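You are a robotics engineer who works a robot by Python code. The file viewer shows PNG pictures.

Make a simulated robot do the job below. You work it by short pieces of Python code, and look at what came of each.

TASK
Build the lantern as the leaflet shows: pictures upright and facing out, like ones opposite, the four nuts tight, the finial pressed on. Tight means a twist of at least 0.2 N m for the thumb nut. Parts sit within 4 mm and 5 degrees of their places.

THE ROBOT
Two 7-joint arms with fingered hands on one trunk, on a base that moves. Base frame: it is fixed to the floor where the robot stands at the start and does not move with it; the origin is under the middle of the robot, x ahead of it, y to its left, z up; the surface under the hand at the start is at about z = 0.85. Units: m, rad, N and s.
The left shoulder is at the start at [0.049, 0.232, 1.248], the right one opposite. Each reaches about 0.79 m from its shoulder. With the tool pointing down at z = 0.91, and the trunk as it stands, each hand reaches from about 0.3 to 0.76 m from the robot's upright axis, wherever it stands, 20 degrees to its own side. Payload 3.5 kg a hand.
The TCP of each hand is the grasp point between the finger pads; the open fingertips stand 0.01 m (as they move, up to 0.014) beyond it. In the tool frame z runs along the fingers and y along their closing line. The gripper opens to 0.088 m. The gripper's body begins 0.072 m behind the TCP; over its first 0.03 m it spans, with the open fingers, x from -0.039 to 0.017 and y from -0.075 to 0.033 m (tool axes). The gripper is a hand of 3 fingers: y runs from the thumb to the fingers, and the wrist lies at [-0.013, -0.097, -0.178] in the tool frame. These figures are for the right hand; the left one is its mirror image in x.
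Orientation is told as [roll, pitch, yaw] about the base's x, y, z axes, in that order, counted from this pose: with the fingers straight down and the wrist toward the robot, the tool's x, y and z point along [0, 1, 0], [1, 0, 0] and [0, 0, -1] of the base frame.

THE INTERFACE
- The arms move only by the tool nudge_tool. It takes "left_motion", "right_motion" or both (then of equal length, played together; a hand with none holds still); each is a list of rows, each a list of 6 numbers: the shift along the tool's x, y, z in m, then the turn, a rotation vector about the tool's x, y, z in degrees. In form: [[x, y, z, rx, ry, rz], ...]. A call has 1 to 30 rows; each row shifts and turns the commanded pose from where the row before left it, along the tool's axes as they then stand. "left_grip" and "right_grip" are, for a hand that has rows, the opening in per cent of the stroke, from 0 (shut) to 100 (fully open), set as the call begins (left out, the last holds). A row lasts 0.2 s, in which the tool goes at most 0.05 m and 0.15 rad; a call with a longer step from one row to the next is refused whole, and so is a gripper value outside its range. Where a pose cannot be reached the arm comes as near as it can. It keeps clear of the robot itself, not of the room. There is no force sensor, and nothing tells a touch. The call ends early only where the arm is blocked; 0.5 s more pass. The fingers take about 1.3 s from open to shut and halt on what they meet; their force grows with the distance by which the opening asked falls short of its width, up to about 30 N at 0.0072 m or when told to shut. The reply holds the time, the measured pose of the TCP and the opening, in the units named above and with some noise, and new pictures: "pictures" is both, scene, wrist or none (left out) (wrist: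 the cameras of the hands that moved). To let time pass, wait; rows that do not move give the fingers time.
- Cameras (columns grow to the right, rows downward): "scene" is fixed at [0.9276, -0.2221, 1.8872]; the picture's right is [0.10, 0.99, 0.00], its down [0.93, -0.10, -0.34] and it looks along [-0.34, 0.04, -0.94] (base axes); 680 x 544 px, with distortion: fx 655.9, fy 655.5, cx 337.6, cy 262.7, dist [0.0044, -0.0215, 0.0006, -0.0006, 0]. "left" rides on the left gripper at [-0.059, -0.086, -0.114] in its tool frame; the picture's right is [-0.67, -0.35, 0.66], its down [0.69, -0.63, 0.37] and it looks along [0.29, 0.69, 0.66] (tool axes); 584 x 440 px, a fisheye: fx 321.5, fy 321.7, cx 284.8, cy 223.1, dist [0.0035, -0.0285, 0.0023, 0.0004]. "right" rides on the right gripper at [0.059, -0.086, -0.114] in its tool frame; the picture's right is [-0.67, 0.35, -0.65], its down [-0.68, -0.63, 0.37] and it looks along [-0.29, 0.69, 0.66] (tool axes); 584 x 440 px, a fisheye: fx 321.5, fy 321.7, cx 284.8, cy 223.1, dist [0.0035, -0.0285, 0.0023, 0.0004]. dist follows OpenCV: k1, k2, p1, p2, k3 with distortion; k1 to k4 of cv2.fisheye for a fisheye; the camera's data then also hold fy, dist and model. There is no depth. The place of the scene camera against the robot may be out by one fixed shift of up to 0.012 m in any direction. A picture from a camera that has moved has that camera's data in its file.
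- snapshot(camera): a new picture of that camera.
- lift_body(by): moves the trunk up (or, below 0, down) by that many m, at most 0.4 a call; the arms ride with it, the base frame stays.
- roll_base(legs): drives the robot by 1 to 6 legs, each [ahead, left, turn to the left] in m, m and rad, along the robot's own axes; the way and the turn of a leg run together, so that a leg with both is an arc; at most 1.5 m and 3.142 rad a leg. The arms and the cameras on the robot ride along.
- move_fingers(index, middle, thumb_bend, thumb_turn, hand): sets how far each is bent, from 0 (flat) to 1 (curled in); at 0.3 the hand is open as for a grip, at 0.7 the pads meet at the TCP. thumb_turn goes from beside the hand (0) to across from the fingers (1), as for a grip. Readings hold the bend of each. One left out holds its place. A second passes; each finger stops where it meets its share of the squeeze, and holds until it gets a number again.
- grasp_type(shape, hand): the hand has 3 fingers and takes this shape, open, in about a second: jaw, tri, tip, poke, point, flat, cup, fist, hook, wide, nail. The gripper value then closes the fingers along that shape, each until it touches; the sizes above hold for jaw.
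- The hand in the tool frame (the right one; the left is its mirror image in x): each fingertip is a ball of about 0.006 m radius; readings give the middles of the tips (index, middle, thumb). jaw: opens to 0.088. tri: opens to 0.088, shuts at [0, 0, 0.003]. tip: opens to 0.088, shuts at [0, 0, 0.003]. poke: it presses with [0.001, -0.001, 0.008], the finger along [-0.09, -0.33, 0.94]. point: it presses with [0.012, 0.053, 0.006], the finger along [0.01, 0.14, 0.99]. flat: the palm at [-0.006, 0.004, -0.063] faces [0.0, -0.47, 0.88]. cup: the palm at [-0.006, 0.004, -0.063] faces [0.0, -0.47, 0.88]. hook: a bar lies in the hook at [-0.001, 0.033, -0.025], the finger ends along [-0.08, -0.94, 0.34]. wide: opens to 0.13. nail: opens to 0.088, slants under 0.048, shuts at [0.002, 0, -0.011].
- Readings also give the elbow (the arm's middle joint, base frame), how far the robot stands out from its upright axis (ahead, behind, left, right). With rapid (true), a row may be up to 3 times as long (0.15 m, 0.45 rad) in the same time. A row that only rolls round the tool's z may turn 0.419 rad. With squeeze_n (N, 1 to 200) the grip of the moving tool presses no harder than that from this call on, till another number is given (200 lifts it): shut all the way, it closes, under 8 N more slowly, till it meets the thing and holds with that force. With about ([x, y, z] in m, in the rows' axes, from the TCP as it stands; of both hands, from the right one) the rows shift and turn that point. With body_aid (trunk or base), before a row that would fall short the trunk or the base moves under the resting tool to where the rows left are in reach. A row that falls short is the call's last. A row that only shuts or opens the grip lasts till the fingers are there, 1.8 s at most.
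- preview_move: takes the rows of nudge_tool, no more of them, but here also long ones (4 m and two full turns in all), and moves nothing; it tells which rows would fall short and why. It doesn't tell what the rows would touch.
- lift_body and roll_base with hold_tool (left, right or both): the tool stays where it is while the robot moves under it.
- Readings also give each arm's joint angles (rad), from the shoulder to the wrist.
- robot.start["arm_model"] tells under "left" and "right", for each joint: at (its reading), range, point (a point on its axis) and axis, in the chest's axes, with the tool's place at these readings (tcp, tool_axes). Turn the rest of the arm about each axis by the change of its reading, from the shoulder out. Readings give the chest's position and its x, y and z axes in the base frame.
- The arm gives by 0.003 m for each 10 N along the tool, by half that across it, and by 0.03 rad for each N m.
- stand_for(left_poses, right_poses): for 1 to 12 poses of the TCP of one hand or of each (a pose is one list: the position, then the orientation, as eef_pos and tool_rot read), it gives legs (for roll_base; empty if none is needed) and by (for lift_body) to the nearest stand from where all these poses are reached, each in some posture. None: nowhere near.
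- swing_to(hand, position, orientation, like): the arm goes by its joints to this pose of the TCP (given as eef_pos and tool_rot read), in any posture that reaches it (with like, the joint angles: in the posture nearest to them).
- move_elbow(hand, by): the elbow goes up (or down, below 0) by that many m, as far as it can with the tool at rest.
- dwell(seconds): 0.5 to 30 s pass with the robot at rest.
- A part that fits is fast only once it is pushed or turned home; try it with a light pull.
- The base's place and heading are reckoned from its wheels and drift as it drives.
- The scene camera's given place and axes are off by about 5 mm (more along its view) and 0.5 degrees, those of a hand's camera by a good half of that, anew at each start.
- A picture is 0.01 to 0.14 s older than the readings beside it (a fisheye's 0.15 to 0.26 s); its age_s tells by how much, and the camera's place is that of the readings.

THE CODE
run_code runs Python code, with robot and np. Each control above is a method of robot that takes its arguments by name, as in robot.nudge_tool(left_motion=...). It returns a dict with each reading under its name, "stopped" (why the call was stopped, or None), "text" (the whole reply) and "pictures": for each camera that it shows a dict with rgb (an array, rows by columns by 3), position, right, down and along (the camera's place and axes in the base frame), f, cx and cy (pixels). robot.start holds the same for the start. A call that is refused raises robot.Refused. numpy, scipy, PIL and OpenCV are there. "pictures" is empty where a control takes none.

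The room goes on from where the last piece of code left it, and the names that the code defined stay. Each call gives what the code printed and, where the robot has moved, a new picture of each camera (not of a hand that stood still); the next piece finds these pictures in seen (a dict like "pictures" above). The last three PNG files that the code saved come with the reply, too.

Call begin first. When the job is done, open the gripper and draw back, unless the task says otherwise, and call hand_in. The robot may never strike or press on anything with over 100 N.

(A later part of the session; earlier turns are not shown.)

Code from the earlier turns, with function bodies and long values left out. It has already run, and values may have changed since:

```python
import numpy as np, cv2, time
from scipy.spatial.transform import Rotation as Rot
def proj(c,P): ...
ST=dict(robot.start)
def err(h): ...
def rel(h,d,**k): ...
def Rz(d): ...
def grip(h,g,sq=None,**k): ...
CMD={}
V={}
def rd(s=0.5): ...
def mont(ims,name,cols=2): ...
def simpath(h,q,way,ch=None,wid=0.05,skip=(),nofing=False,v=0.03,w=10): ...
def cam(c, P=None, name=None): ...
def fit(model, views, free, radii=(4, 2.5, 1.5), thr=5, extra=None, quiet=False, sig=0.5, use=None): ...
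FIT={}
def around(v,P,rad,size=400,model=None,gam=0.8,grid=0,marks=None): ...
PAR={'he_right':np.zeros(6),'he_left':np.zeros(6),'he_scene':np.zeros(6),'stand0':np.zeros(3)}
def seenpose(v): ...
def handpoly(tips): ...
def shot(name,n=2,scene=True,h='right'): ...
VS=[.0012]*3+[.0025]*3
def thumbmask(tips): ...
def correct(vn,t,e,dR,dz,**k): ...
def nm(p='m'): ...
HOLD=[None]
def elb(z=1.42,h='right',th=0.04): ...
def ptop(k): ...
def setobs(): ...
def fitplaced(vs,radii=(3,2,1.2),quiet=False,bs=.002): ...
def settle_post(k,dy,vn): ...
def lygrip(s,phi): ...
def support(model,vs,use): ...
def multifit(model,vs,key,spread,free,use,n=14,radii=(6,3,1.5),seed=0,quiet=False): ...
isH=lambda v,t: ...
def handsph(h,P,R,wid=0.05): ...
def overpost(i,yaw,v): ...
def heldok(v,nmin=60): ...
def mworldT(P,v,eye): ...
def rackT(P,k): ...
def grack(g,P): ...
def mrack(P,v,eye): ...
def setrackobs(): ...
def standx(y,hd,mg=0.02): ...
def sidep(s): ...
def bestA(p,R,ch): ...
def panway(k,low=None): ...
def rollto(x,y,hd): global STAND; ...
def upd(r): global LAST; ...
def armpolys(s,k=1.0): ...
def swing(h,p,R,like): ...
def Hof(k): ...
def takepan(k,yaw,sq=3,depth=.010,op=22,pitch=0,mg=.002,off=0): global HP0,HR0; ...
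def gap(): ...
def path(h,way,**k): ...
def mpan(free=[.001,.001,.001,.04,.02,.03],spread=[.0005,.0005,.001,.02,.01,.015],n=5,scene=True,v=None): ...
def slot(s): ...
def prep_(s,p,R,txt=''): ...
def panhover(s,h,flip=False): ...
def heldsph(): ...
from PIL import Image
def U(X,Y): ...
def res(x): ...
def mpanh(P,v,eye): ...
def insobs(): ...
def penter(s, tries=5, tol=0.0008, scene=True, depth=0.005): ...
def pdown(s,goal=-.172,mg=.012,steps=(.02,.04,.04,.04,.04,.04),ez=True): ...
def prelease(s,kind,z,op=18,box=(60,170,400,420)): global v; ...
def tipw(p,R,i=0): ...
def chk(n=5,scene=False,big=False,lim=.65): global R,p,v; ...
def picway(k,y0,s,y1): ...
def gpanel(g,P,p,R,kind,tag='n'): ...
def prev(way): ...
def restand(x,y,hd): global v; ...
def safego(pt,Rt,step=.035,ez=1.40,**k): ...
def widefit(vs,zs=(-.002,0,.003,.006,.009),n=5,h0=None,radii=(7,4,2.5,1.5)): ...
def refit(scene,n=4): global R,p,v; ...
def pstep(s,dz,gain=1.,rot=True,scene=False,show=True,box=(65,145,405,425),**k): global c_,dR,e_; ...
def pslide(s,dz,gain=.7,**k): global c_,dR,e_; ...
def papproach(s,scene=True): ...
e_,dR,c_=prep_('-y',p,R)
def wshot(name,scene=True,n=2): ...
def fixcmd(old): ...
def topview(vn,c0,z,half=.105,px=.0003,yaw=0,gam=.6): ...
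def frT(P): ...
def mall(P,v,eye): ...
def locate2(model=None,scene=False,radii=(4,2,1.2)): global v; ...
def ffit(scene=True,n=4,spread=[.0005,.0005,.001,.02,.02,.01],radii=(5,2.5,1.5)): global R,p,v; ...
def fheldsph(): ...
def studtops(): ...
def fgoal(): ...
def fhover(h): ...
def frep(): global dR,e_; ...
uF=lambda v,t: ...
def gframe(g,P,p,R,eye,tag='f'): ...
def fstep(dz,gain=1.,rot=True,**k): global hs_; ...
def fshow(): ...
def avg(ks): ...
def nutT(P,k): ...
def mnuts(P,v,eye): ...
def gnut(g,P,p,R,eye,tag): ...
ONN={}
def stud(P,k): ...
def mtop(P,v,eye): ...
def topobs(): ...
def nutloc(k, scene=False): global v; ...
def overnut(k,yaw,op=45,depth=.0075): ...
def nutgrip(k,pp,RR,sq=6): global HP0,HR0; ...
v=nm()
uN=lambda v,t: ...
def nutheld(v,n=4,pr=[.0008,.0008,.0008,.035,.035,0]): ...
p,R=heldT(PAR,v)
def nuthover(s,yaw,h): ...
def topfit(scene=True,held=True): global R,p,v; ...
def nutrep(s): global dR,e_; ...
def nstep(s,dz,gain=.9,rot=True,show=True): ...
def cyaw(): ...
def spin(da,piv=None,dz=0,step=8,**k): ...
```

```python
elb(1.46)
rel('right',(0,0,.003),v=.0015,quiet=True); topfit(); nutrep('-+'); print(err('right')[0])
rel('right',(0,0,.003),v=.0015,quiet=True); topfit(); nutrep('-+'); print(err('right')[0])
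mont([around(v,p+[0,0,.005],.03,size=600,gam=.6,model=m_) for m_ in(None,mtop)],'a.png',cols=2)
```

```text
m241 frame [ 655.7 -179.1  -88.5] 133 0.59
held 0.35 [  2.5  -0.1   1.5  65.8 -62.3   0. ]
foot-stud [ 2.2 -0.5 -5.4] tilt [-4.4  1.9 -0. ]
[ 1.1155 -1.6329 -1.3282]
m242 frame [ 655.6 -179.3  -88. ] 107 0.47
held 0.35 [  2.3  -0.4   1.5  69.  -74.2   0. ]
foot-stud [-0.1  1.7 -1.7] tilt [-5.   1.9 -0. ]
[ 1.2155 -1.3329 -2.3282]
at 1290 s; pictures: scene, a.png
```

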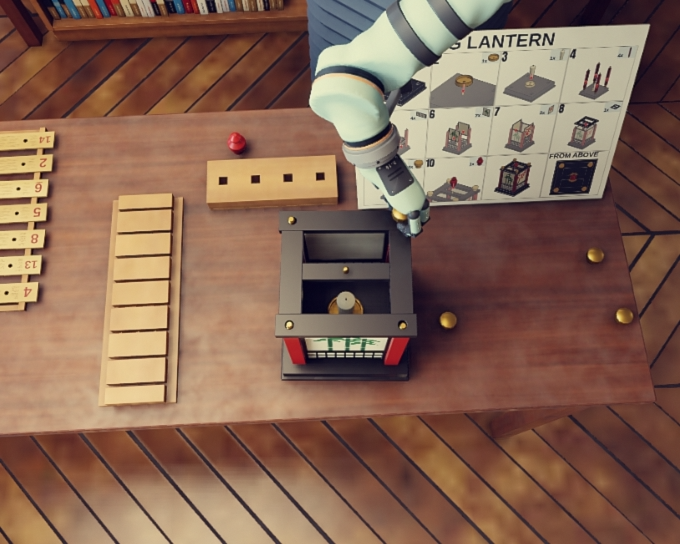

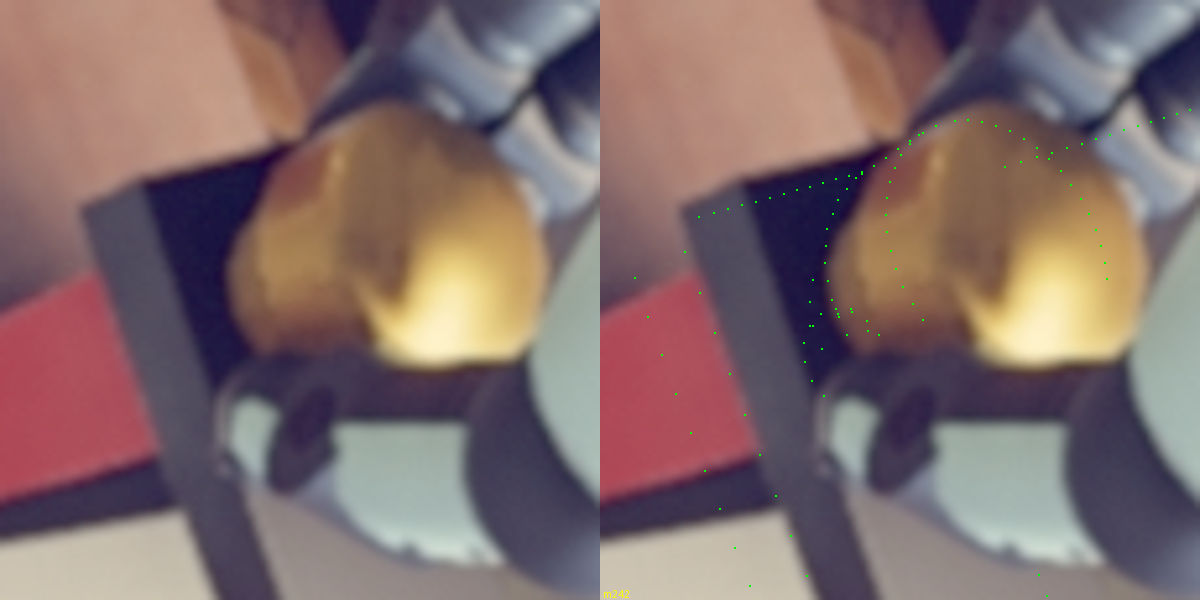

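```python
rel('right',(0,0,-.003),v=.0015,quiet=True); print(err('right')[0],ST['right_fingertips'])
shot('k1',2); 
HOLD[0]=None; grip('right',45); rd(.5); print(err('right')[0])
ONN['-+']=1; PAR['z-+']=np.array([.004])
def onfit(s,scene=True,radii=(6,3,2,1.2),show=True):
    global v
    v=nm(); wshot(v,scene=scene,n=2); vs=[v]+[v+'s']*scene; V[v]['polys']=V[v]['polys']+[[(240,250),(310,250),(310,315),(240,315)]]
    fit(mtop,vs,{'fr':[.0015,.0015,0,0,0,.015],'v_'+v:VS},radii=radii,quiet=True,use=lambda v,t:t[:2]=='fo' or t[:1]=='S')
    n1,r1=len(FIT[v][1]),np.median(np.abs(FIT[v][1])); V[v]['polys']=thumbmask(V[v]['tips'])
    uS=lambda v,t:t[:3]=='N'+s
    su=multifit(mtop,[v],'z'+s,[.0015],[.003],uS,n=4,radii=(4,2,1.2),quiet=True)
    pp,RR=seenpose(v); p_,R_=frT(PAR); n0=p_+R_@np.r_[PAR['st'+s][:2],PAR['fd'][4]+PAR['z'+s][0]]
    print(v,'frame',(PAR['fr'][[0,1,5]]*1000).round(1),n1,round(r1,2),'gap',(PAR['z'+s]*1000).round(1),round(su,2),'tcp-foot',((pp-n0)*1000).round(1))
    if show: mont([around(v,n0+[0,0,.005],.03,size=600,gam=.6,model=m_) for m_ in(None,mtop)],'a.png',cols=2)
    return pp,RR,n0
onfit('-+')
```

```text
[ 1.7155 -2.0329 -0.2282] [[0.008, 0.0122, 0.0026], [-0.0068, 0.0112, 0.0031], [0.0, -0.0155, 0.0025]]
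r at [ 0.5956 -0.1022  1.1065] [ 0.6 -0.2 30. ] err [ 1.9 -1.9 -0.6] [ 0.2 -0.2 -0. ] w 0.0401 t 1293.2
[ 1.8155 -2.0329 -0.7282]
m243 frame [ 657.1 -179.9 -100.2] 231 0.27 gap [2.9] 0.28 tcp-foot [-2.3 -0.2 16.4]
at 1294 s; pictures: scene, right, a.png
```

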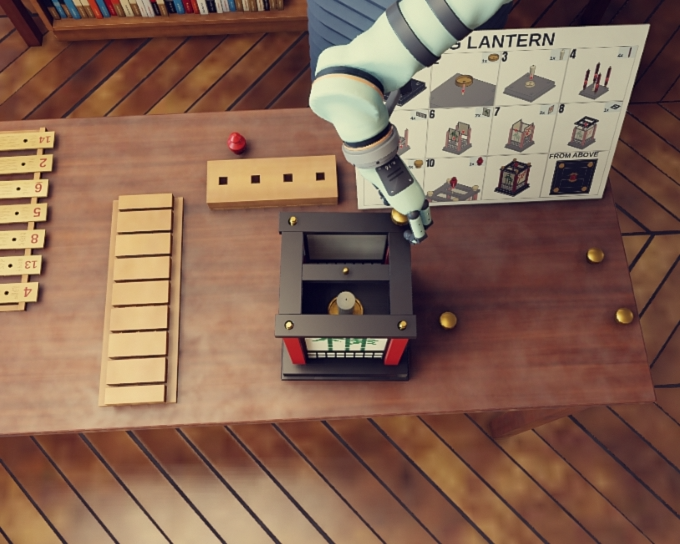

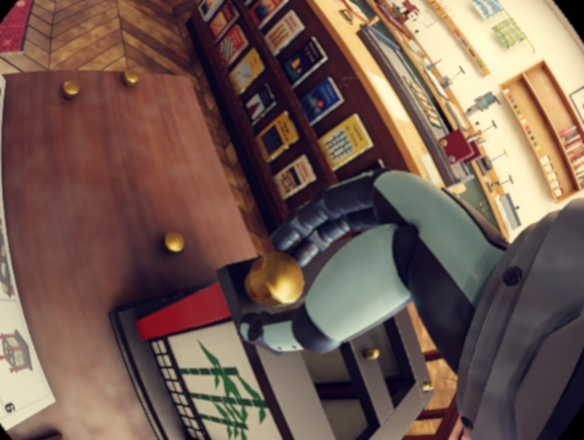

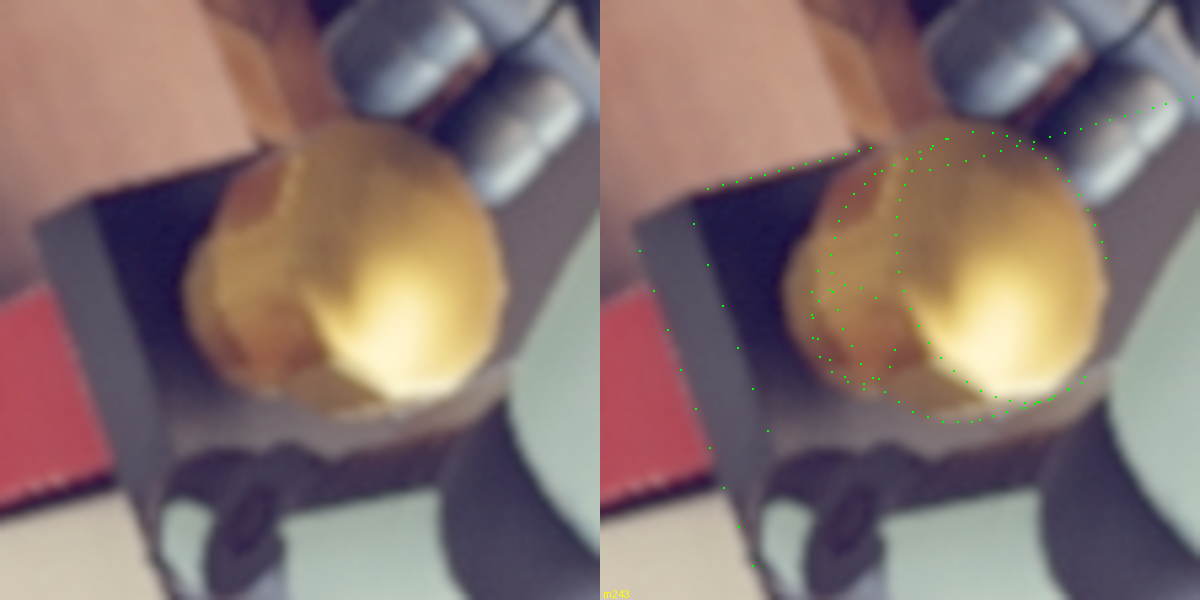

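```python
v0=v; rel('right',(.001,0,.001),quiet=True)
spin(60,piv=np.zeros(3)); wshot('k2'); elb(1.46); spin(65,piv=np.zeros(3)); wshot('k3')
vs=[v0,'k2','k3']
for k in vs: V[k]['polys']=handpoly(V[k]['tips'])+[[(240,250),(310,250),(310,315),(240,315)]]
fit(mtop,vs+['k3s','k2s'],{'fr':[.001,.001,0,0,0,.01],**{'v_'+k:VS for k in vs}},radii=(5,3,1.5),use=lambda v,t:t[:2]=='fo')
for k in vs: V[k]['polys']=thumbmask(V[k]['tips'])
PAR['st-+'][:2]=[-.0700,.0705]
fit(mtop,vs,{'st-+':[.002,.002,0],'z-+':[.002],'nu':[.0005,.0005,.001,.0015]},radii=(5,3,2,1.2),use=lambda v,t:t[:1]=='N')
n0=stud(PAR,'-+')
mont([around(k,n0,.025,size=460,gam=.6,model=m_) for m_ in(None,mtop) for k in vs],'a.png',cols=3)
```

```text
yaw 90 err [ 1.4 -1.9 -0.3] [0.31 0.12 0.13] w 0.0401 q [2.3 1.  2.2 1.7 0.7 1.6 0.1] elz 1.47 t 1296.7
yaw 155 err [ 2.4 -1.4  0.2] [ 0.26  0.03 -0.07] w 0.0401 q [ 2.1  1.   2.5  1.4 -0.1  1.9 -0.6] elz 1.44 t 1299.4
fr [ 657.1 -179.9 1077.2    1.7   -2.5 -100.7] +- [0.1 0.1 0.  0.  0.  1. ]
v_m243 [-2.2 -0.9  0.5 -0.6 -1.3 -2.2] 
v_k2 [-1.1  0.4  0.1 -1.1  1.7 -1.4] 
v_k3 [-1.7 -1.7  0.3 -0.8  0.8  0.3] 
{'m243': (241, 0.27), 'k2': (169, 0.4), 'k3': (269, 0.28), 'k3s': (238, 0.18), 'k2s': (343, 0.19)}
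st-+ [-71.1  71.9  18.2] +- [0.1 0.1 0. ]
z-+ [4.] +- [0.4]
nu [13.  21.1  8.7  9.1] +- [0.  0.4 0.5 0.3]
{'m243': (43, 0.42), 'k2': (39, 0.55), 'k3': (34, 0.3)}
at 1300 s; pictures: scene, right, a.png
```

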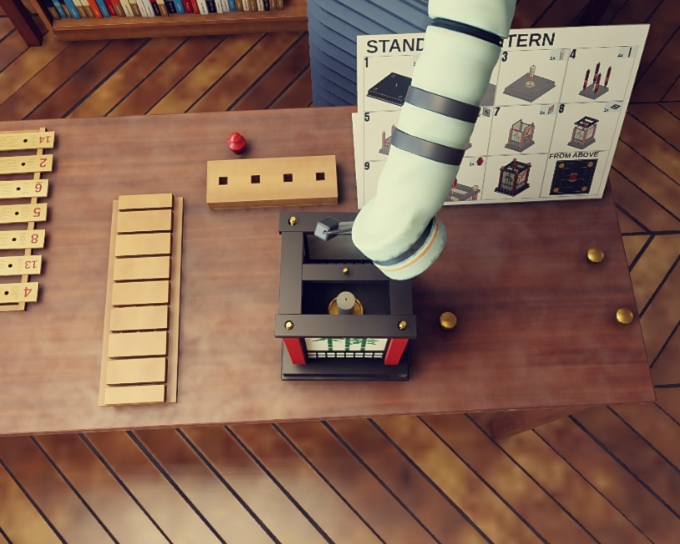

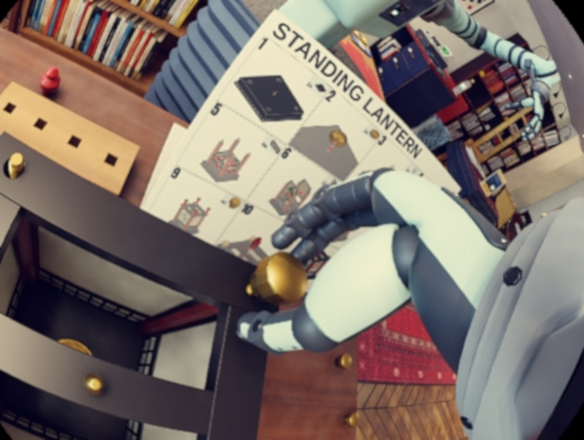

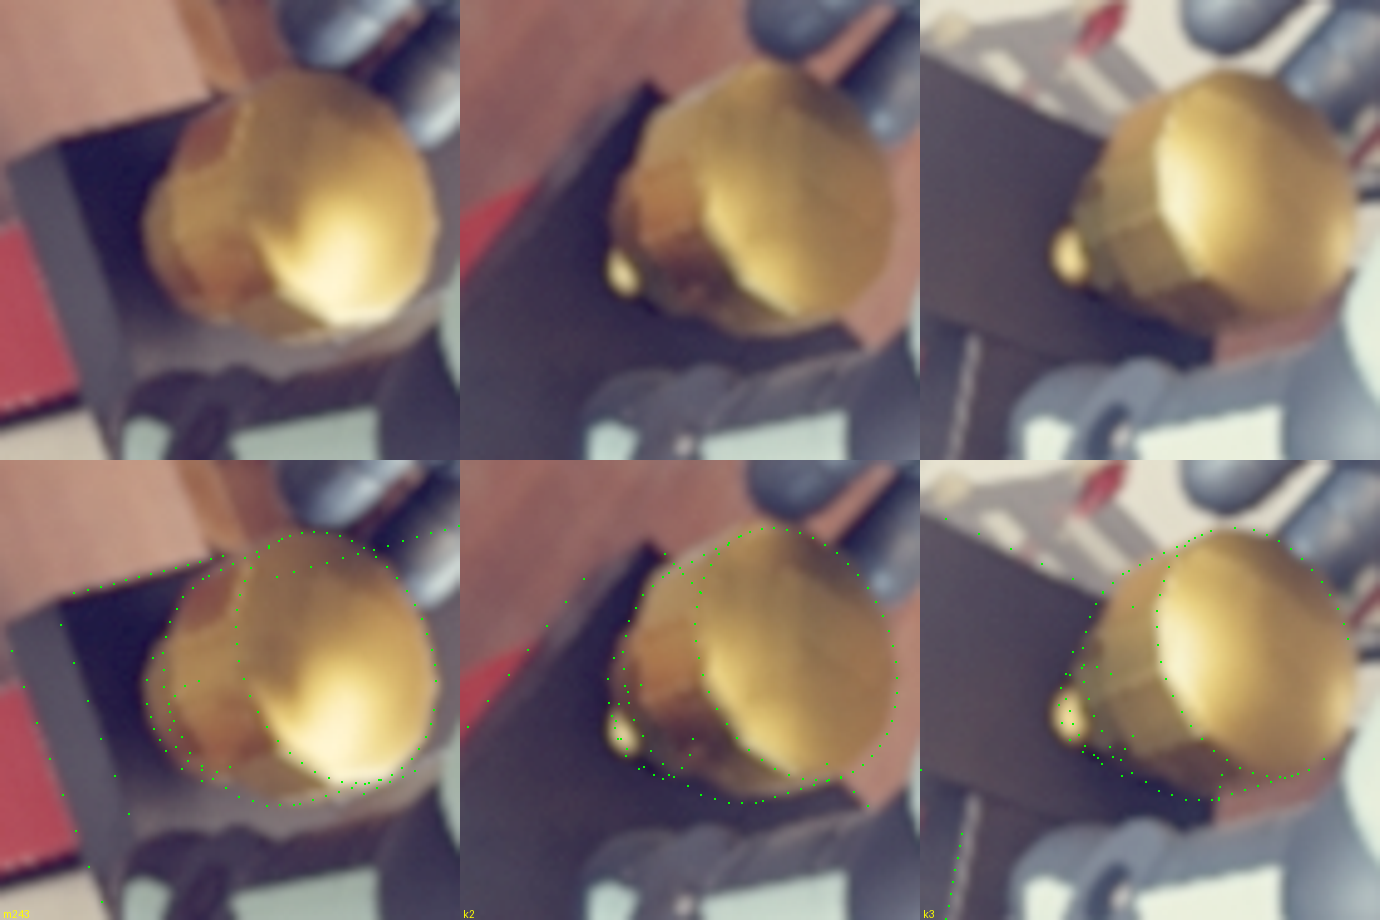

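```python
PAR['nu']=np.array([.013,.0207,.0100,.0085]); PAR['z-+']=np.array([.0044])
NUTBOX=[[(238,245),(312,245),(312,315),(238,315)]]
def onfit(s,scene=True,radii=(5,3,2,1.2),show=True):
    global v
    v=nm(); wshot(v,scene=scene,n=2); vs=[v]+[v+'s']*scene; V[v]['polys']=V[v]['polys']+NUTBOX
    fit(mtop,vs,{'fr':[.0015,.0015,0,0,0,.015],'v_'+v:VS},radii=radii,quiet=True,use=lambda v,t:t[:2]=='fo')
    n1,r1=len(FIT[v][1]),np.median(np.abs(FIT[v][1])); V[v]['polys']=thumbmask(V[v]['tips'])
    uS=lambda v,t:t[:3]=='N'+s
    fit(mtop,[v],{'z'+s:[.002],'st'+s:[.0004,.0004,0]},radii=(4,2.5,1.5),quiet=True,use=uS); su=support(mtop,[v],uS)
    pp,RR=seenpose(v); p_,R_=frT(PAR); n0=p_+R_@np.r_[PAR['st'+s][:2],PAR['fd'][4]+PAR['z'+s][0]]
    print(v,'frame',(PAR['fr'][[0,1,5]]*1000).round(1),n1,round(r1,2),'stud',(PAR['st'+s][:2]*1000).round(1),'gap',(PAR['z'+s]*1000).round(1),round(su,2),'tcp-foot',((pp-n0)*1000).round(1))
    if show: mont([around(v,n0+[0,0,.005],.03,size=600,gam=.6,model=m_) for m_ in(None,mtop)],'a.png',cols=2)
    return pp,RR,n0
PIV=np.array([0,-.001,0])
def centre(s,pp,RR,n0,h=.0172):
    d=n0+[0,0,h]-RR@PIV-pp
    if np.abs(d).max()>.0008: rel('right',d*.85,v=.003,quiet=True)
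def stroke(s,da,sq=8,dz=-.0005,op=42,ez=1.5,back=True):
    grip('right',0,sq=sq,quiet=True); rd(.5); e0=err('right')
    spin(-da,piv=PIV,dz=dz); shot('gr',1,scene=False); tips=ST['right_fingertips']
    grip('right',op,quiet=True)
    if back: spin(da,piv=PIV,dz=-dz); elb(ez)
    return tips
pp,RR,n0=onfit('-+',show=False); centre('-+',pp,RR,n0); elb(1.5)
print(stroke('-+',115)); pp,RR,n0=onfit('-+')
```

```text
m244 frame [ 657.1 -179.8 -102. ] 274 0.22 stud [-71.3  71.8] gap [4.9] 0.5 tcp-foot [ 2.5 -2.3 15.9]
yaw 40 err [ 0.2 -1.   0.2] [ 0.25 -0.12 -0.24] w 0.0188 q [1.9 0.6 2.  2.1 1.3 1.9 0.4] elz 1.38 t 1307.1
yaw 155 err [ 2.  -1.8  0.1] [0.31 0.01 0.27] w 0.0372 q [ 2.1  1.   2.4  1.4 -0.   2.  -0.8] elz 1.43 t 1312.2
[[0.0066, 0.0138, 0.0032], [-0.0079, 0.0141, 0.0035], [-0.0003, -0.0182, 0.0021]]
m245 frame [ 656.4 -179.1 -101. ] 257 0.25 stud [-71.2  71.8] gap [3.5] 0.62 tcp-foot [-0.8  0.3 19.6]
at 1313 s; pictures: scene, right, a.png
```

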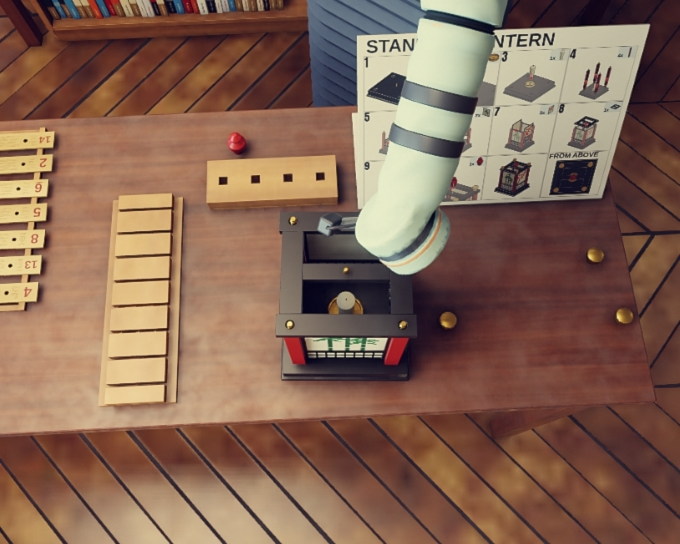

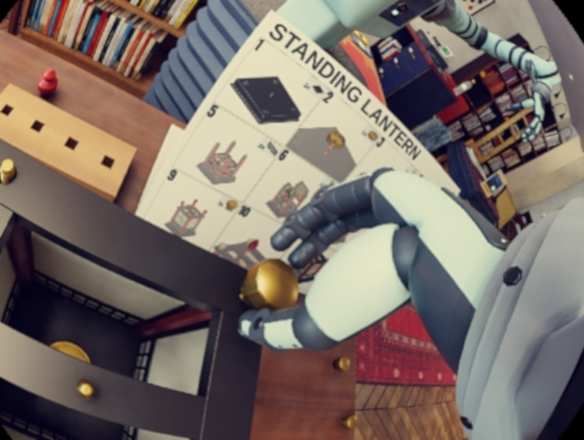

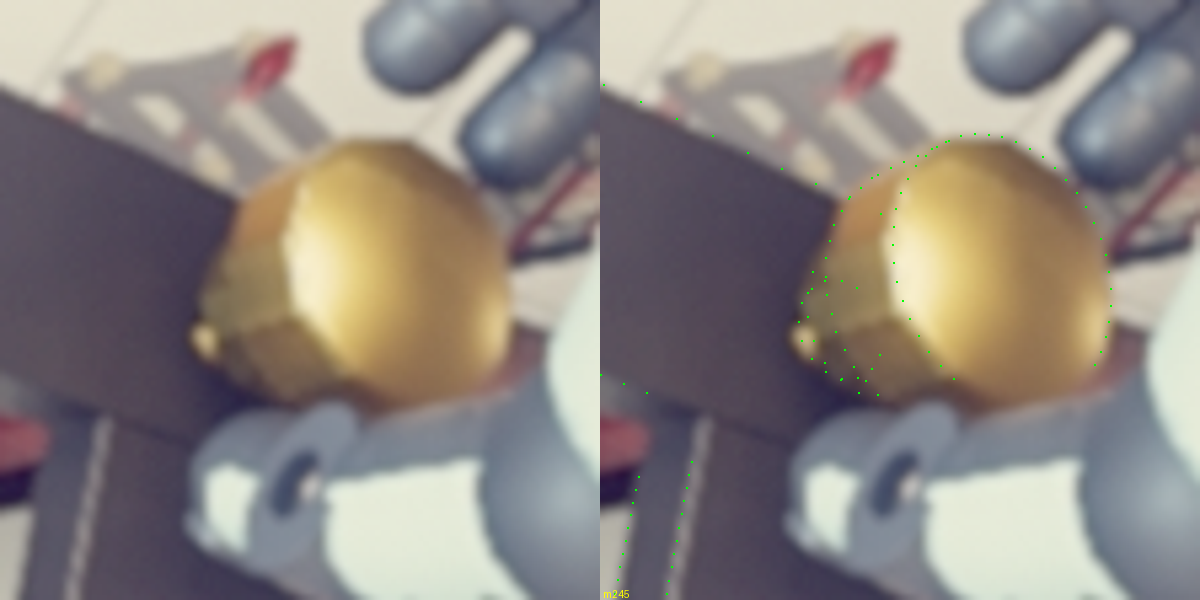

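```python
for i in range(3):
    centre('-+',pp,RR,n0); stroke('-+',115); pp,RR,n0=onfit('-+')
    if PAR['z-+'][0]<.0007: break
```

```text
yaw 40 err [ 0.5 -2.5  0.7] [ 0.17 -0.11 -0.12] w 0.0189 q [1.8 0.6 2.  2.1 1.3 2.  0.4] elz 1.37 t 1319.4
yaw 155 err [ 1.7 -2.5 -1.5] [-0.08  0.12  0.04] w 0.036 q [ 2.   0.9  2.4  1.4  0.   2.  -0.8] elz 1.42 t 1324.7
m246 frame [ 656.1 -179.  -102.2] 260 0.24 stud [-71.1  71.6] gap [3.3] 0.5 tcp-foot [-0.3  0.2 16.5]
yaw 40 err [ 0.5 -1.5  0. ] [ 0.07 -0.34 -0.12] w 0.0193 q [1.8 0.6 2.  2.1 1.3 2.  0.3] elz 1.36 t 1331.3
yaw 155 err [ 2.4 -0.7  0.3] [ 0.47 -0.07  0.1 ] w 0.0355 q [ 2.   0.9  2.4  1.4 -0.   2.  -0.8] elz 1.42 t 1336.5
m247 frame [ 655.9 -179.  -102.6] 262 0.26 stud [-70.7  71.6] gap [2.5] 0.52 tcp-foot [-0.7  0.6 18.4]
yaw 40 err [0.5 0.3 0.6] [ 0.22  0.01 -0.29] w 0.0178 q [1.9 0.6 2.  2.1 1.3 1.9 0.4] elz 1.38 t 1343.8
yaw 155 err [ 2.8 -0.5  1. ] [ 0.34 -0.07 -0.01] w 0.0352 q [ 2.   1.   2.4  1.4 -0.   2.  -0.8] elz 1.42 t 1349.1
m248 frame [ 656.1 -179.1 -102. ] 255 0.24 stud [-70.7  71.2] gap [3.] 0.57 tcp-foot [-1.1  0.8 16.9]
at 1351 s; pictures: scene, right, a.png
```

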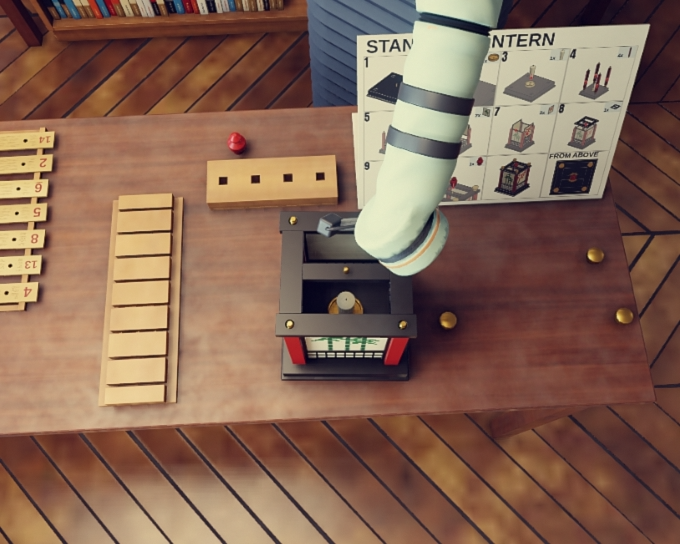

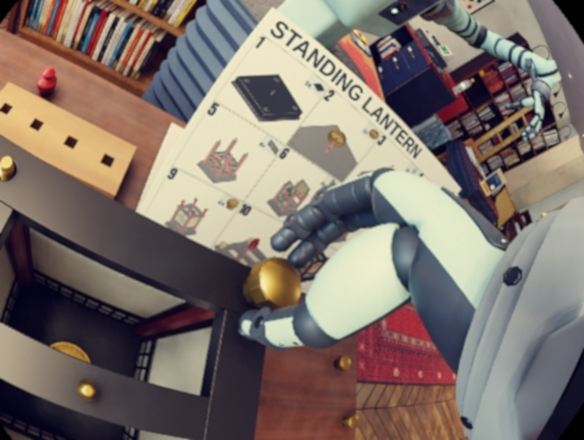

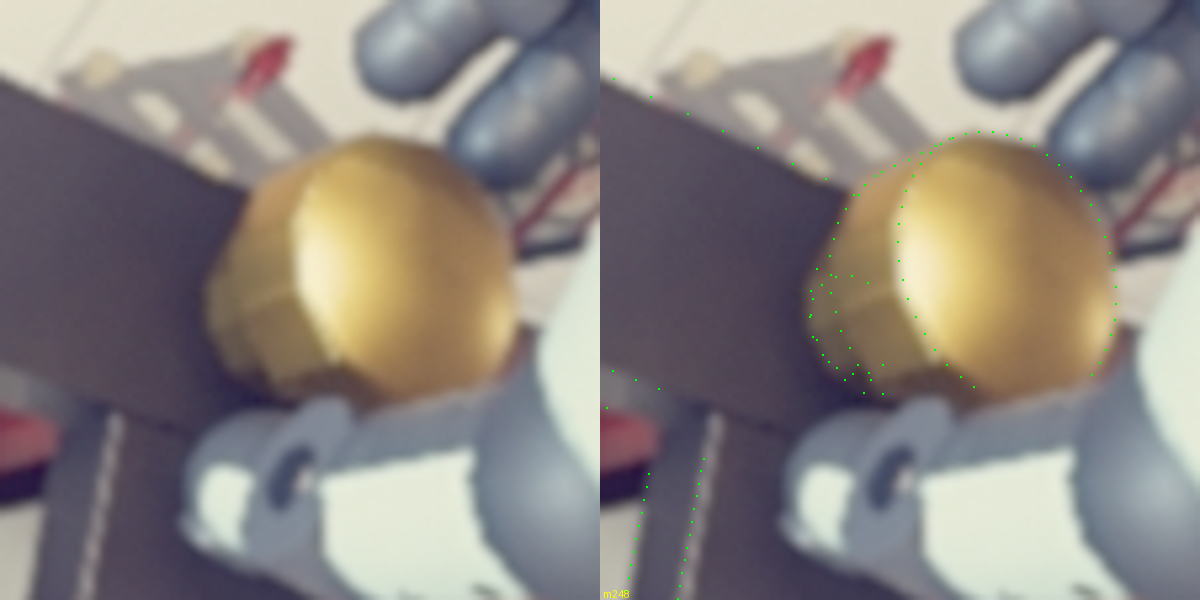

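```python
def strip(vn,s):
    p_,R_=frT(PAR); n0=p_+R_@np.r_[PAR['st'+s][:2],PAR['fd'][4]+PAR['z'+s][0]]; c=cam(vn); e=c['position']-n0; a0=np.round(np.degrees(np.arctan2(e[1],e[0]))/30)*30
    a=np.radians(a0+np.linspace(-75,75,450)); z=np.linspace(.024,.008,48); A,Z=np.meshgrid(a,z); X=n0+np.stack([.0128*np.cos(A),.0128*np.sin(A),Z],-1)
    uv=proj(c,X.reshape(-1,3)).reshape(*A.shape,2).astype(np.float32); im=cv2.remap(V[vn]['rgb'].astype(np.float32),uv[...,0],uv[...,1],cv2.INTER_CUBIC)
    return (np.clip(im/255,0,1)**.6*255).astype(np.uint8)
STR=[strip(v,'-+')]
def strokes(s,n,da=105,sq=8,**k):
    global pp,RR,n0
    for i in range(n):
        centre(s,pp,RR,n0); stroke(s,da,sq=sq,**k); pp,RR,n0=onfit(s); STR.append(strip(v,s))
    im=np.concatenate([np.pad(x,((0,4),(0,0),(0,0))) for x in STR[-10:]],0); Image.fromarray(im).resize((900,im.shape[0]*2),Image.BICUBIC).save('b.png')
strokes('-+',5)
```

```text
yaw 50 err [ 1.3 -0.4  1. ] [ 0.14 -0.04  0.13] w 0.0194 q [2.  0.7 2.1 2.  1.2 1.8 0.2] elz 1.41 t 1355.8
yaw 155 err [ 2.9 -1.4  0.1] [0.59 0.19 0.1 ] w 0.0347 q [ 2.   1.   2.4  1.4 -0.   2.  -0.8] elz 1.42 t 1360.8
m249 frame [ 656.2 -179.8 -104.6] 258 0.24 stud [-71.   71.1] gap [3.4] 0.59 tcp-foot [-0.7  0.6 16.2]
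yaw 50 err [ 1.6 -1.4  0.4] [ 0.31 -0.03 -0.04] w 0.0208 q [1.9 0.7 2.  2.  1.2 1.9 0.2] elz 1.4 t 1367.6
yaw 155 err [ 1.9 -0.7  0.4] [ 0.18  0.13 -0.13] w 0.0357 q [ 2.1  1.   2.4  1.4 -0.   2.  -0.8] elz 1.42 t 1372.7
m250 frame [ 656.2 -179.6 -103.7] 253 0.27 stud [-71.   71.3] gap [3.1] 0.51 tcp-foot [-1.5  1.  17.2]
yaw 50 err [ 1.7 -0.8  0.2] [ 0.07 -0.13 -0.04] w 0.0208 q [2.  0.7 2.1 2.  1.2 1.9 0.2] elz 1.41 t 1379.4
yaw 155 err [ 2.7 -1.2  0.1] [ 0.49 -0.02 -0.07] w 0.0354 q [ 2.1  1.   2.4  1.4 -0.   2.  -0.8] elz 1.42 t 1384.4
m251 frame [ 656.2 -179.7 -103.9] 253 0.27 stud [-70.9  71.2] gap [2.6] 0.56 tcp-foot [-0.5  1.3 17.6]
yaw 50 err [ 1.2 -0.9 -0.2] [ 0.34  0.1  -0.09] w 0.0191 q [1.9 0.7 2.  2.  1.2 1.9 0.2] elz 1.39 t 1391.6
yaw 155 err [2.3 0.3 0.3] [ 0.31  0.   -0.07] w 0.0352 q [ 2.1  1.   2.4  1.4 -0.   2.  -0.8] elz 1.42 t 1396.6
m252 frame [ 656.3 -179.4 -100.5] 253 0.26 stud [-70.7  71.4] gap [1.9] 0.52 tcp-foot [-1.5  1.  18.5]
yaw 50 err [ 0.3 -1.6  0.3] [ 0.23 -0.03  0.02] w 0.0202 q [1.9 0.7 2.  2.  1.2 1.9 0.2] elz 1.4 t 1403.9
yaw 155 err [2.6 1.3 0.2] [0.28 0.21 0.22] w 0.035 q [ 2.1  1.   2.4  1.4 -0.   2.  -0.8] elz 1.42 t 1408.9
m253 frame [ 656.1 -179.3  -98.9] 259 0.25 stud [-70.4  71.6] gap [1.2] 0.59 tcp-foot [-1.   0.5 18. ]
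at 1410 s; pictures: scene, a.png, b.png
```

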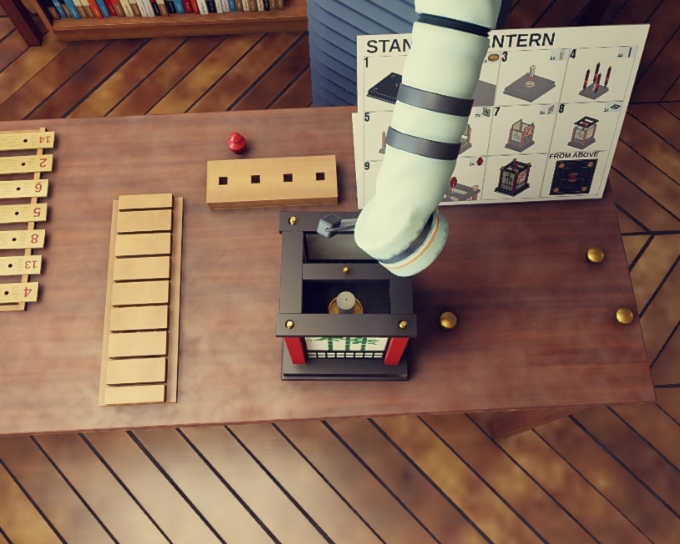

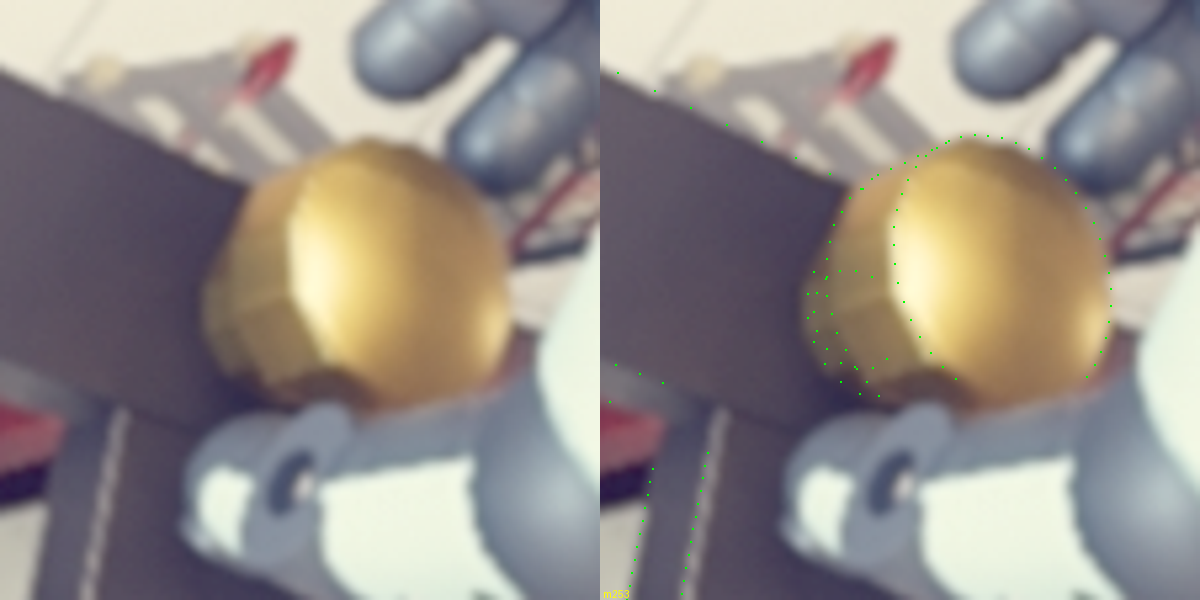

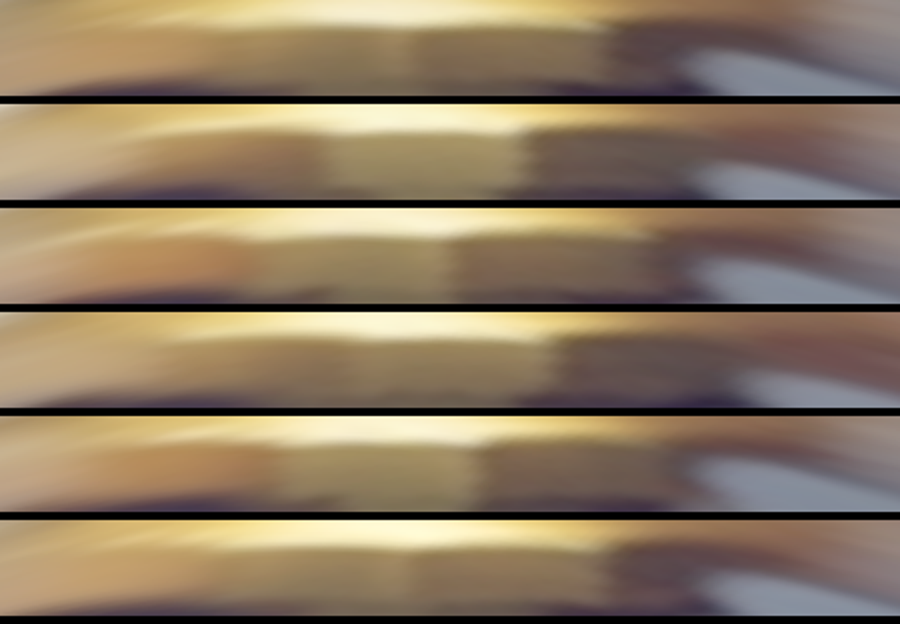

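```python
strokes('-+',4)
```

```text
yaw 50 err [ 1.  -0.8  0.2] [ 0.23 -0.11  0.25] w 0.0186 q [2.  0.7 2.1 2.  1.2 1.9 0.2] elz 1.4 t 1415.4
yaw 155 err [ 1.2 -0.5 -0.6] [0.31 0.01 0.33] w 0.0354 q [ 2.   1.   2.4  1.4 -0.   2.  -0.8] elz 1.42 t 1420.4
m254 frame [ 656.  -179.4  -99.3] 255 0.26 stud [-70.3  71.4] gap [1.] 0.5 tcp-foot [-1.1  1.2 17.8]
yaw 50 err [ 1.1 -1.7  0.2] [ 0.23 -0.11  0.08] w 0.0207 q [2.  0.7 2.1 2.  1.2 1.9 0.2] elz 1.41 t 1426.9
yaw 155 err [2.4 0.4 0.7] [ 0.44  0.01 -0.07] w 0.0359 q [ 2.   0.9  2.4  1.4 -0.   2.  -0.8] elz 1.42 t 1432.1
m255 frame [ 656.  -179.5 -100.3] 249 0.24 stud [-70.3  71.4] gap [1.] 0.55 tcp-foot [-1.4  1.2 17.4]
yaw 50 err [ 2.3 -0.9  0.6] [ 0.12  0.2  -0.21] w 0.0203 q [1.8 0.6 2.  2.  1.2 2.1 0.2] elz 1.37 t 1439.0
yaw 155 err [ 1.9 -0.  -0.6] [ 0.39 -0.1   0.1 ] w 0.0362 q [ 2.   0.9  2.4  1.4  0.   2.  -0.8] elz 1.42 t 1444.5
m256 frame [ 655.6 -179.9 -111.9] 253 0.23 stud [-70.6  71.3] gap [0.6] 0.56 tcp-foot [-1.6  1.2 18.2]
yaw 50 err [0.7 0.8 0.1] [ 0.39 -0.02 -0.09] w 0.0187 q [1.8 0.6 2.  2.  1.2 2.1 0.2] elz 1.36 t 1451.4
yaw 155 err [1.8 0.1 0.5] [ 0.36  0.11 -0.13] w 0.0352 q [ 2.   0.9  2.4  1.4  0.   2.  -0.8] elz 1.42 t 1456.7
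m257 frame [ 655.6 -179.7 -115. ] 258 0.24 stud [-71.   70.9] gap [0.] 0.5 tcp-foot [-1.   0.6 17.6]
at 1458 s; pictures: scene, a.png, b.png
```

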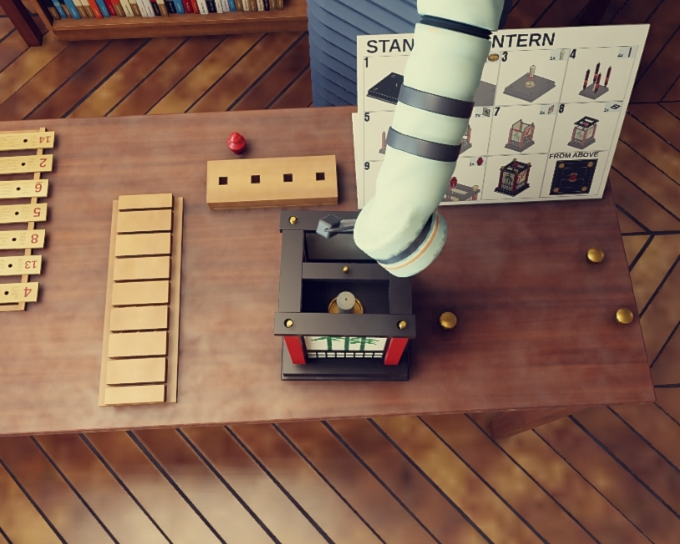

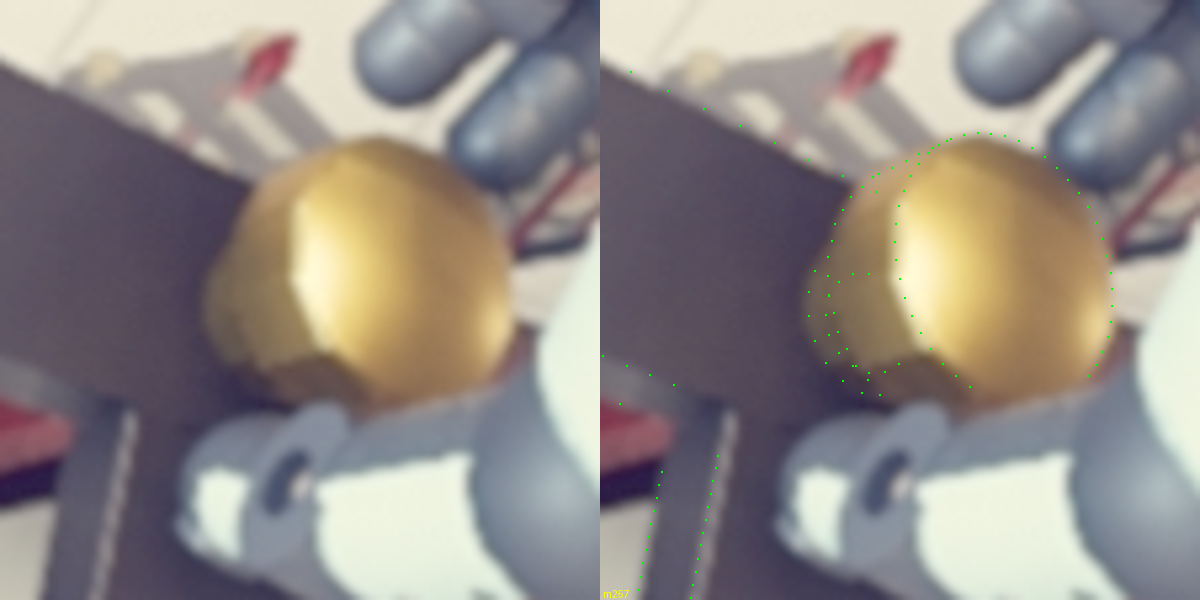

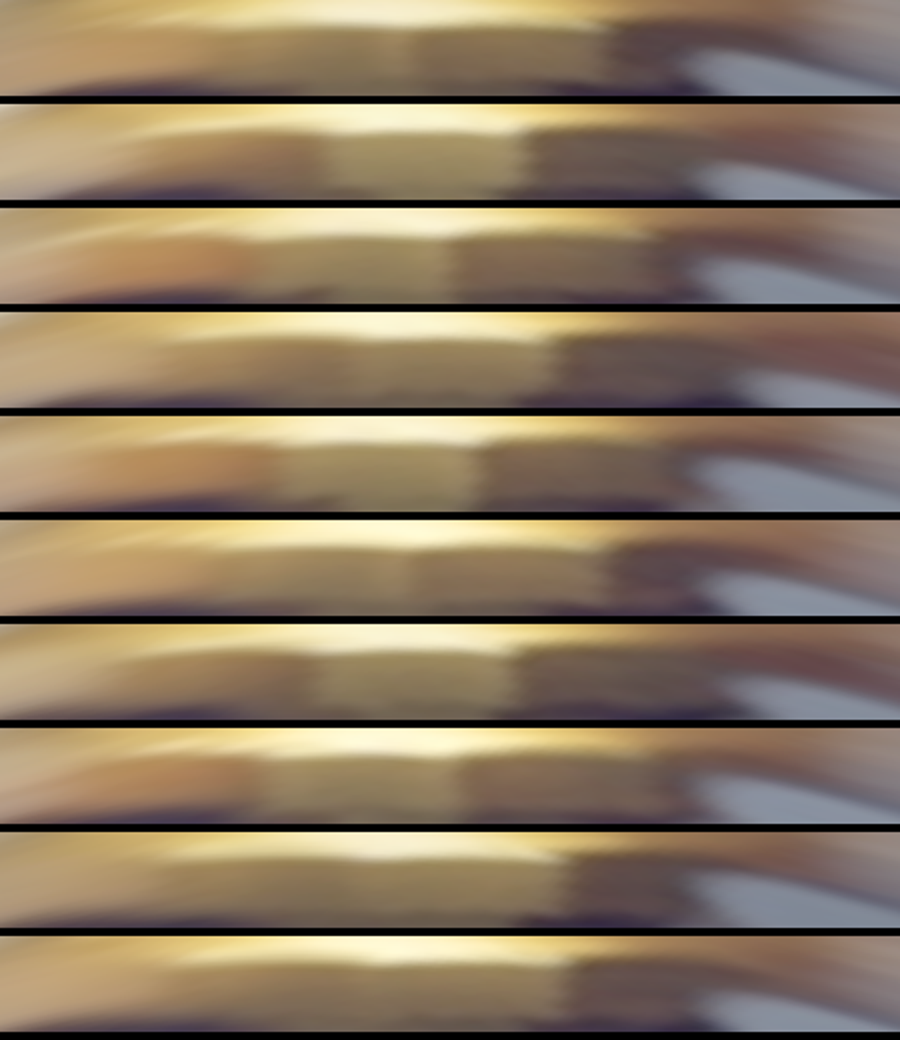

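```python
import inspect
def lag(n=10):
    E=[];Q=[]
    for i in range(n):
        rd(.5); e,a=err('right'); E.append(np.r_[e,a]); Q.append(ST['right_joint angles'])
    E=np.array(E); print('lag',E.mean(0).round(2),'sd',E.std(0)[5].round(2),'q',np.mean(Q,0).round(4),np.std(Q,0).max().round(4),'w',ST['right_grip_width']); return E.mean(0)
s='-+'
centre(s,pp,RR,n0)
L0=lag(8)
grip('right',0,sq=14,quiet=True); rd(.5)
L1=lag(8)
for i in range(3):
    spin(-12,piv=PIV); lag(8)
pp,RR,n0=onfit(s)
print(ST['right_fingertips'])
```

```text
lag [ 1.63  0.13  0.39  0.36  0.11 -0.24] sd 0.0 q [ 2.175  1.093  2.55   1.37  -0.14   1.868 -0.553] 0.0 w 0.0352
lag [ 1.53  0.32  0.35  0.37  0.13 -0.24] sd 0.0 q [ 2.176   1.091   2.548   1.372  -0.14    1.8668 -0.553 ] 0.001 w 0.0176
yaw 143 err [1.6 0.3 0.2] [0.41 0.08 0.13] w 0.0169 q [ 2.1  1.   2.4  1.4  0.1  1.9 -0.5] elz 1.44 t 1469.8
lag [2.   0.19 0.22 0.43 0.2  0.35] sd 0.0 q [ 2.117   1.035   2.445   1.4     0.0485  1.9224 -0.5456] 0.0009 w 0.0165
yaw 131 err [ 1.9 -0.   0.4] [ 0.24 -0.16  0.38] w 0.0165 q [ 2.1  1.   2.4  1.5  0.2  2.  -0.5] elz 1.43 t 1475.0
lag [ 1.78 -0.07  0.31  0.24 -0.16  0.27] sd 0.0 q [ 2.08    0.9898  2.349   1.459   0.223   1.96   -0.508 ] 0.0007 w 0.0165
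yaw 119 err [-0.1  1.   0.9] [0.14 0.15 0.81] w 0.0162 q [ 2.1  1.   2.3  1.5  0.4  2.  -0.4] elz 1.43 t 1479.7
lag [0.01 0.98 0.89 0.08 0.25 0.81] sd 0.0 q [ 2.068   0.9655  2.292   1.5215  0.3653  1.961  -0.419 ] 0.001 w 0.0162
m258 frame [ 653.3 -180.2 -131.5] 184 0.23 stud [-70.9  71.1] gap [0.] 0.46 tcp-foot [ 0.1  1.6 15.9]
[[0.0079, 0.0138, 0.0032], [-0.0075, 0.0141, 0.0033], [-0.0006, -0.0176, 0.0031]]
at 1484 s; pictures: scene, right, a.png
```

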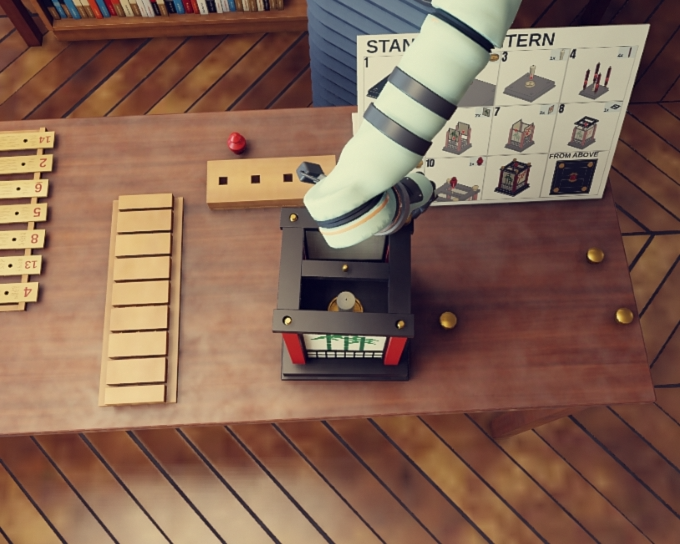

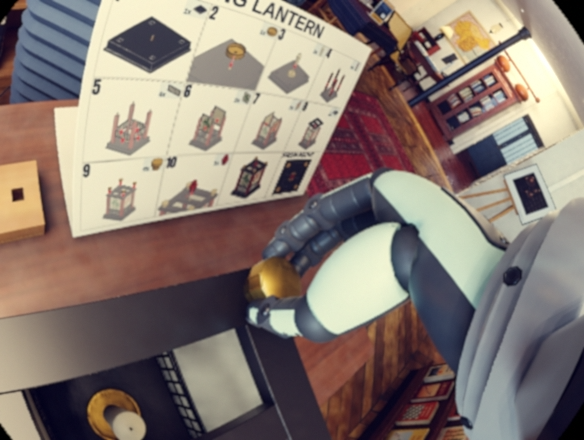

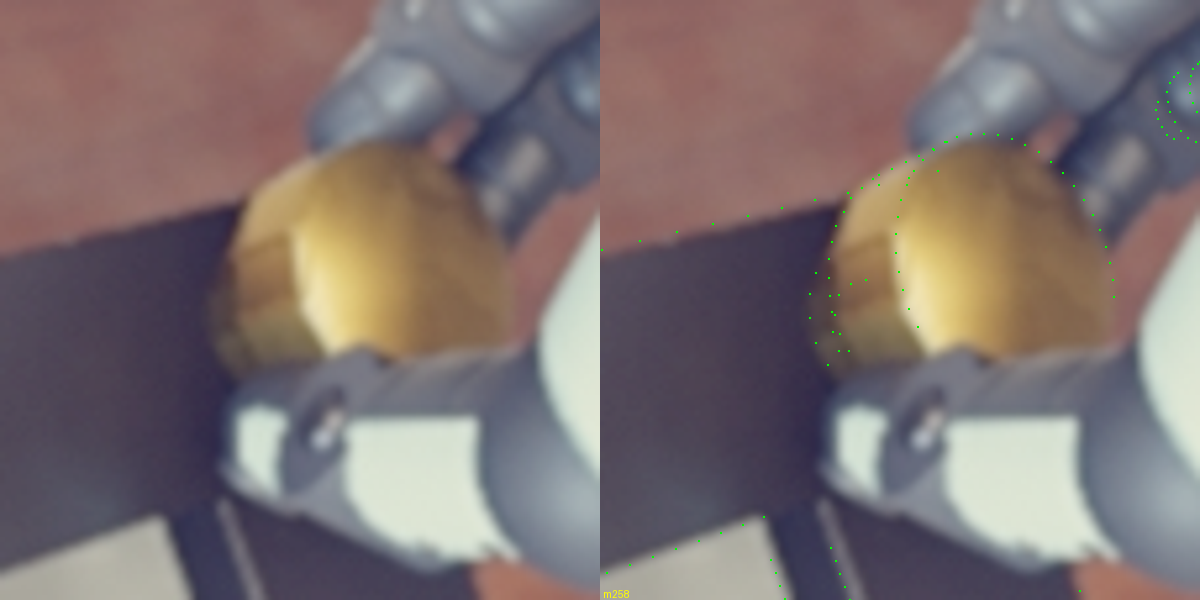

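```python
vA=v
grip('right',42,quiet=True); lag(3)
pp,RR,n0=onfit(s); vB=v
for vn in (vA,vB):
    a,b=seenpose(vn); print(np.degrees(Rot.from_matrix(b@CMD['right'][1].T).as_rotvec()).round(2),((a-CMD['right'][0])*1000).round(1))
mont([V[vA+'s']['rgb'][180:400,250:470].repeat(3,0).repeat(3,1),V[vB+'s']['rgb'][180:400,250:470].repeat(3,0).repeat(3,1)],'b.png',cols=2)
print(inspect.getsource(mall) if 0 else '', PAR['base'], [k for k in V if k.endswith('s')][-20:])
```

```text
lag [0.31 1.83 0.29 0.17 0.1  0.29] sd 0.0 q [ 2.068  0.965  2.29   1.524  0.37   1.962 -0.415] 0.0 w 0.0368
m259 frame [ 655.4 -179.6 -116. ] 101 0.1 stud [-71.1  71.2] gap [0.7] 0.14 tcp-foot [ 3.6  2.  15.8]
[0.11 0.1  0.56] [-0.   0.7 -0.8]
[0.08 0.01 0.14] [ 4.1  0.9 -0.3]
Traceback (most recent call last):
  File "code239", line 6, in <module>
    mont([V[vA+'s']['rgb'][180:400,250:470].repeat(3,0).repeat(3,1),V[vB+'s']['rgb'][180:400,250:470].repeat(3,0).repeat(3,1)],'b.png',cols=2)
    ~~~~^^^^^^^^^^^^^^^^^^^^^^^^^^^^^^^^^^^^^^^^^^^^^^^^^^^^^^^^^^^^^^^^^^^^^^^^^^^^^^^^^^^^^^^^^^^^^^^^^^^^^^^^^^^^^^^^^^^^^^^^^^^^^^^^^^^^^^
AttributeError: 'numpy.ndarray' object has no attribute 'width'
at 1488 s; pictures: scene, right, a.png
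```

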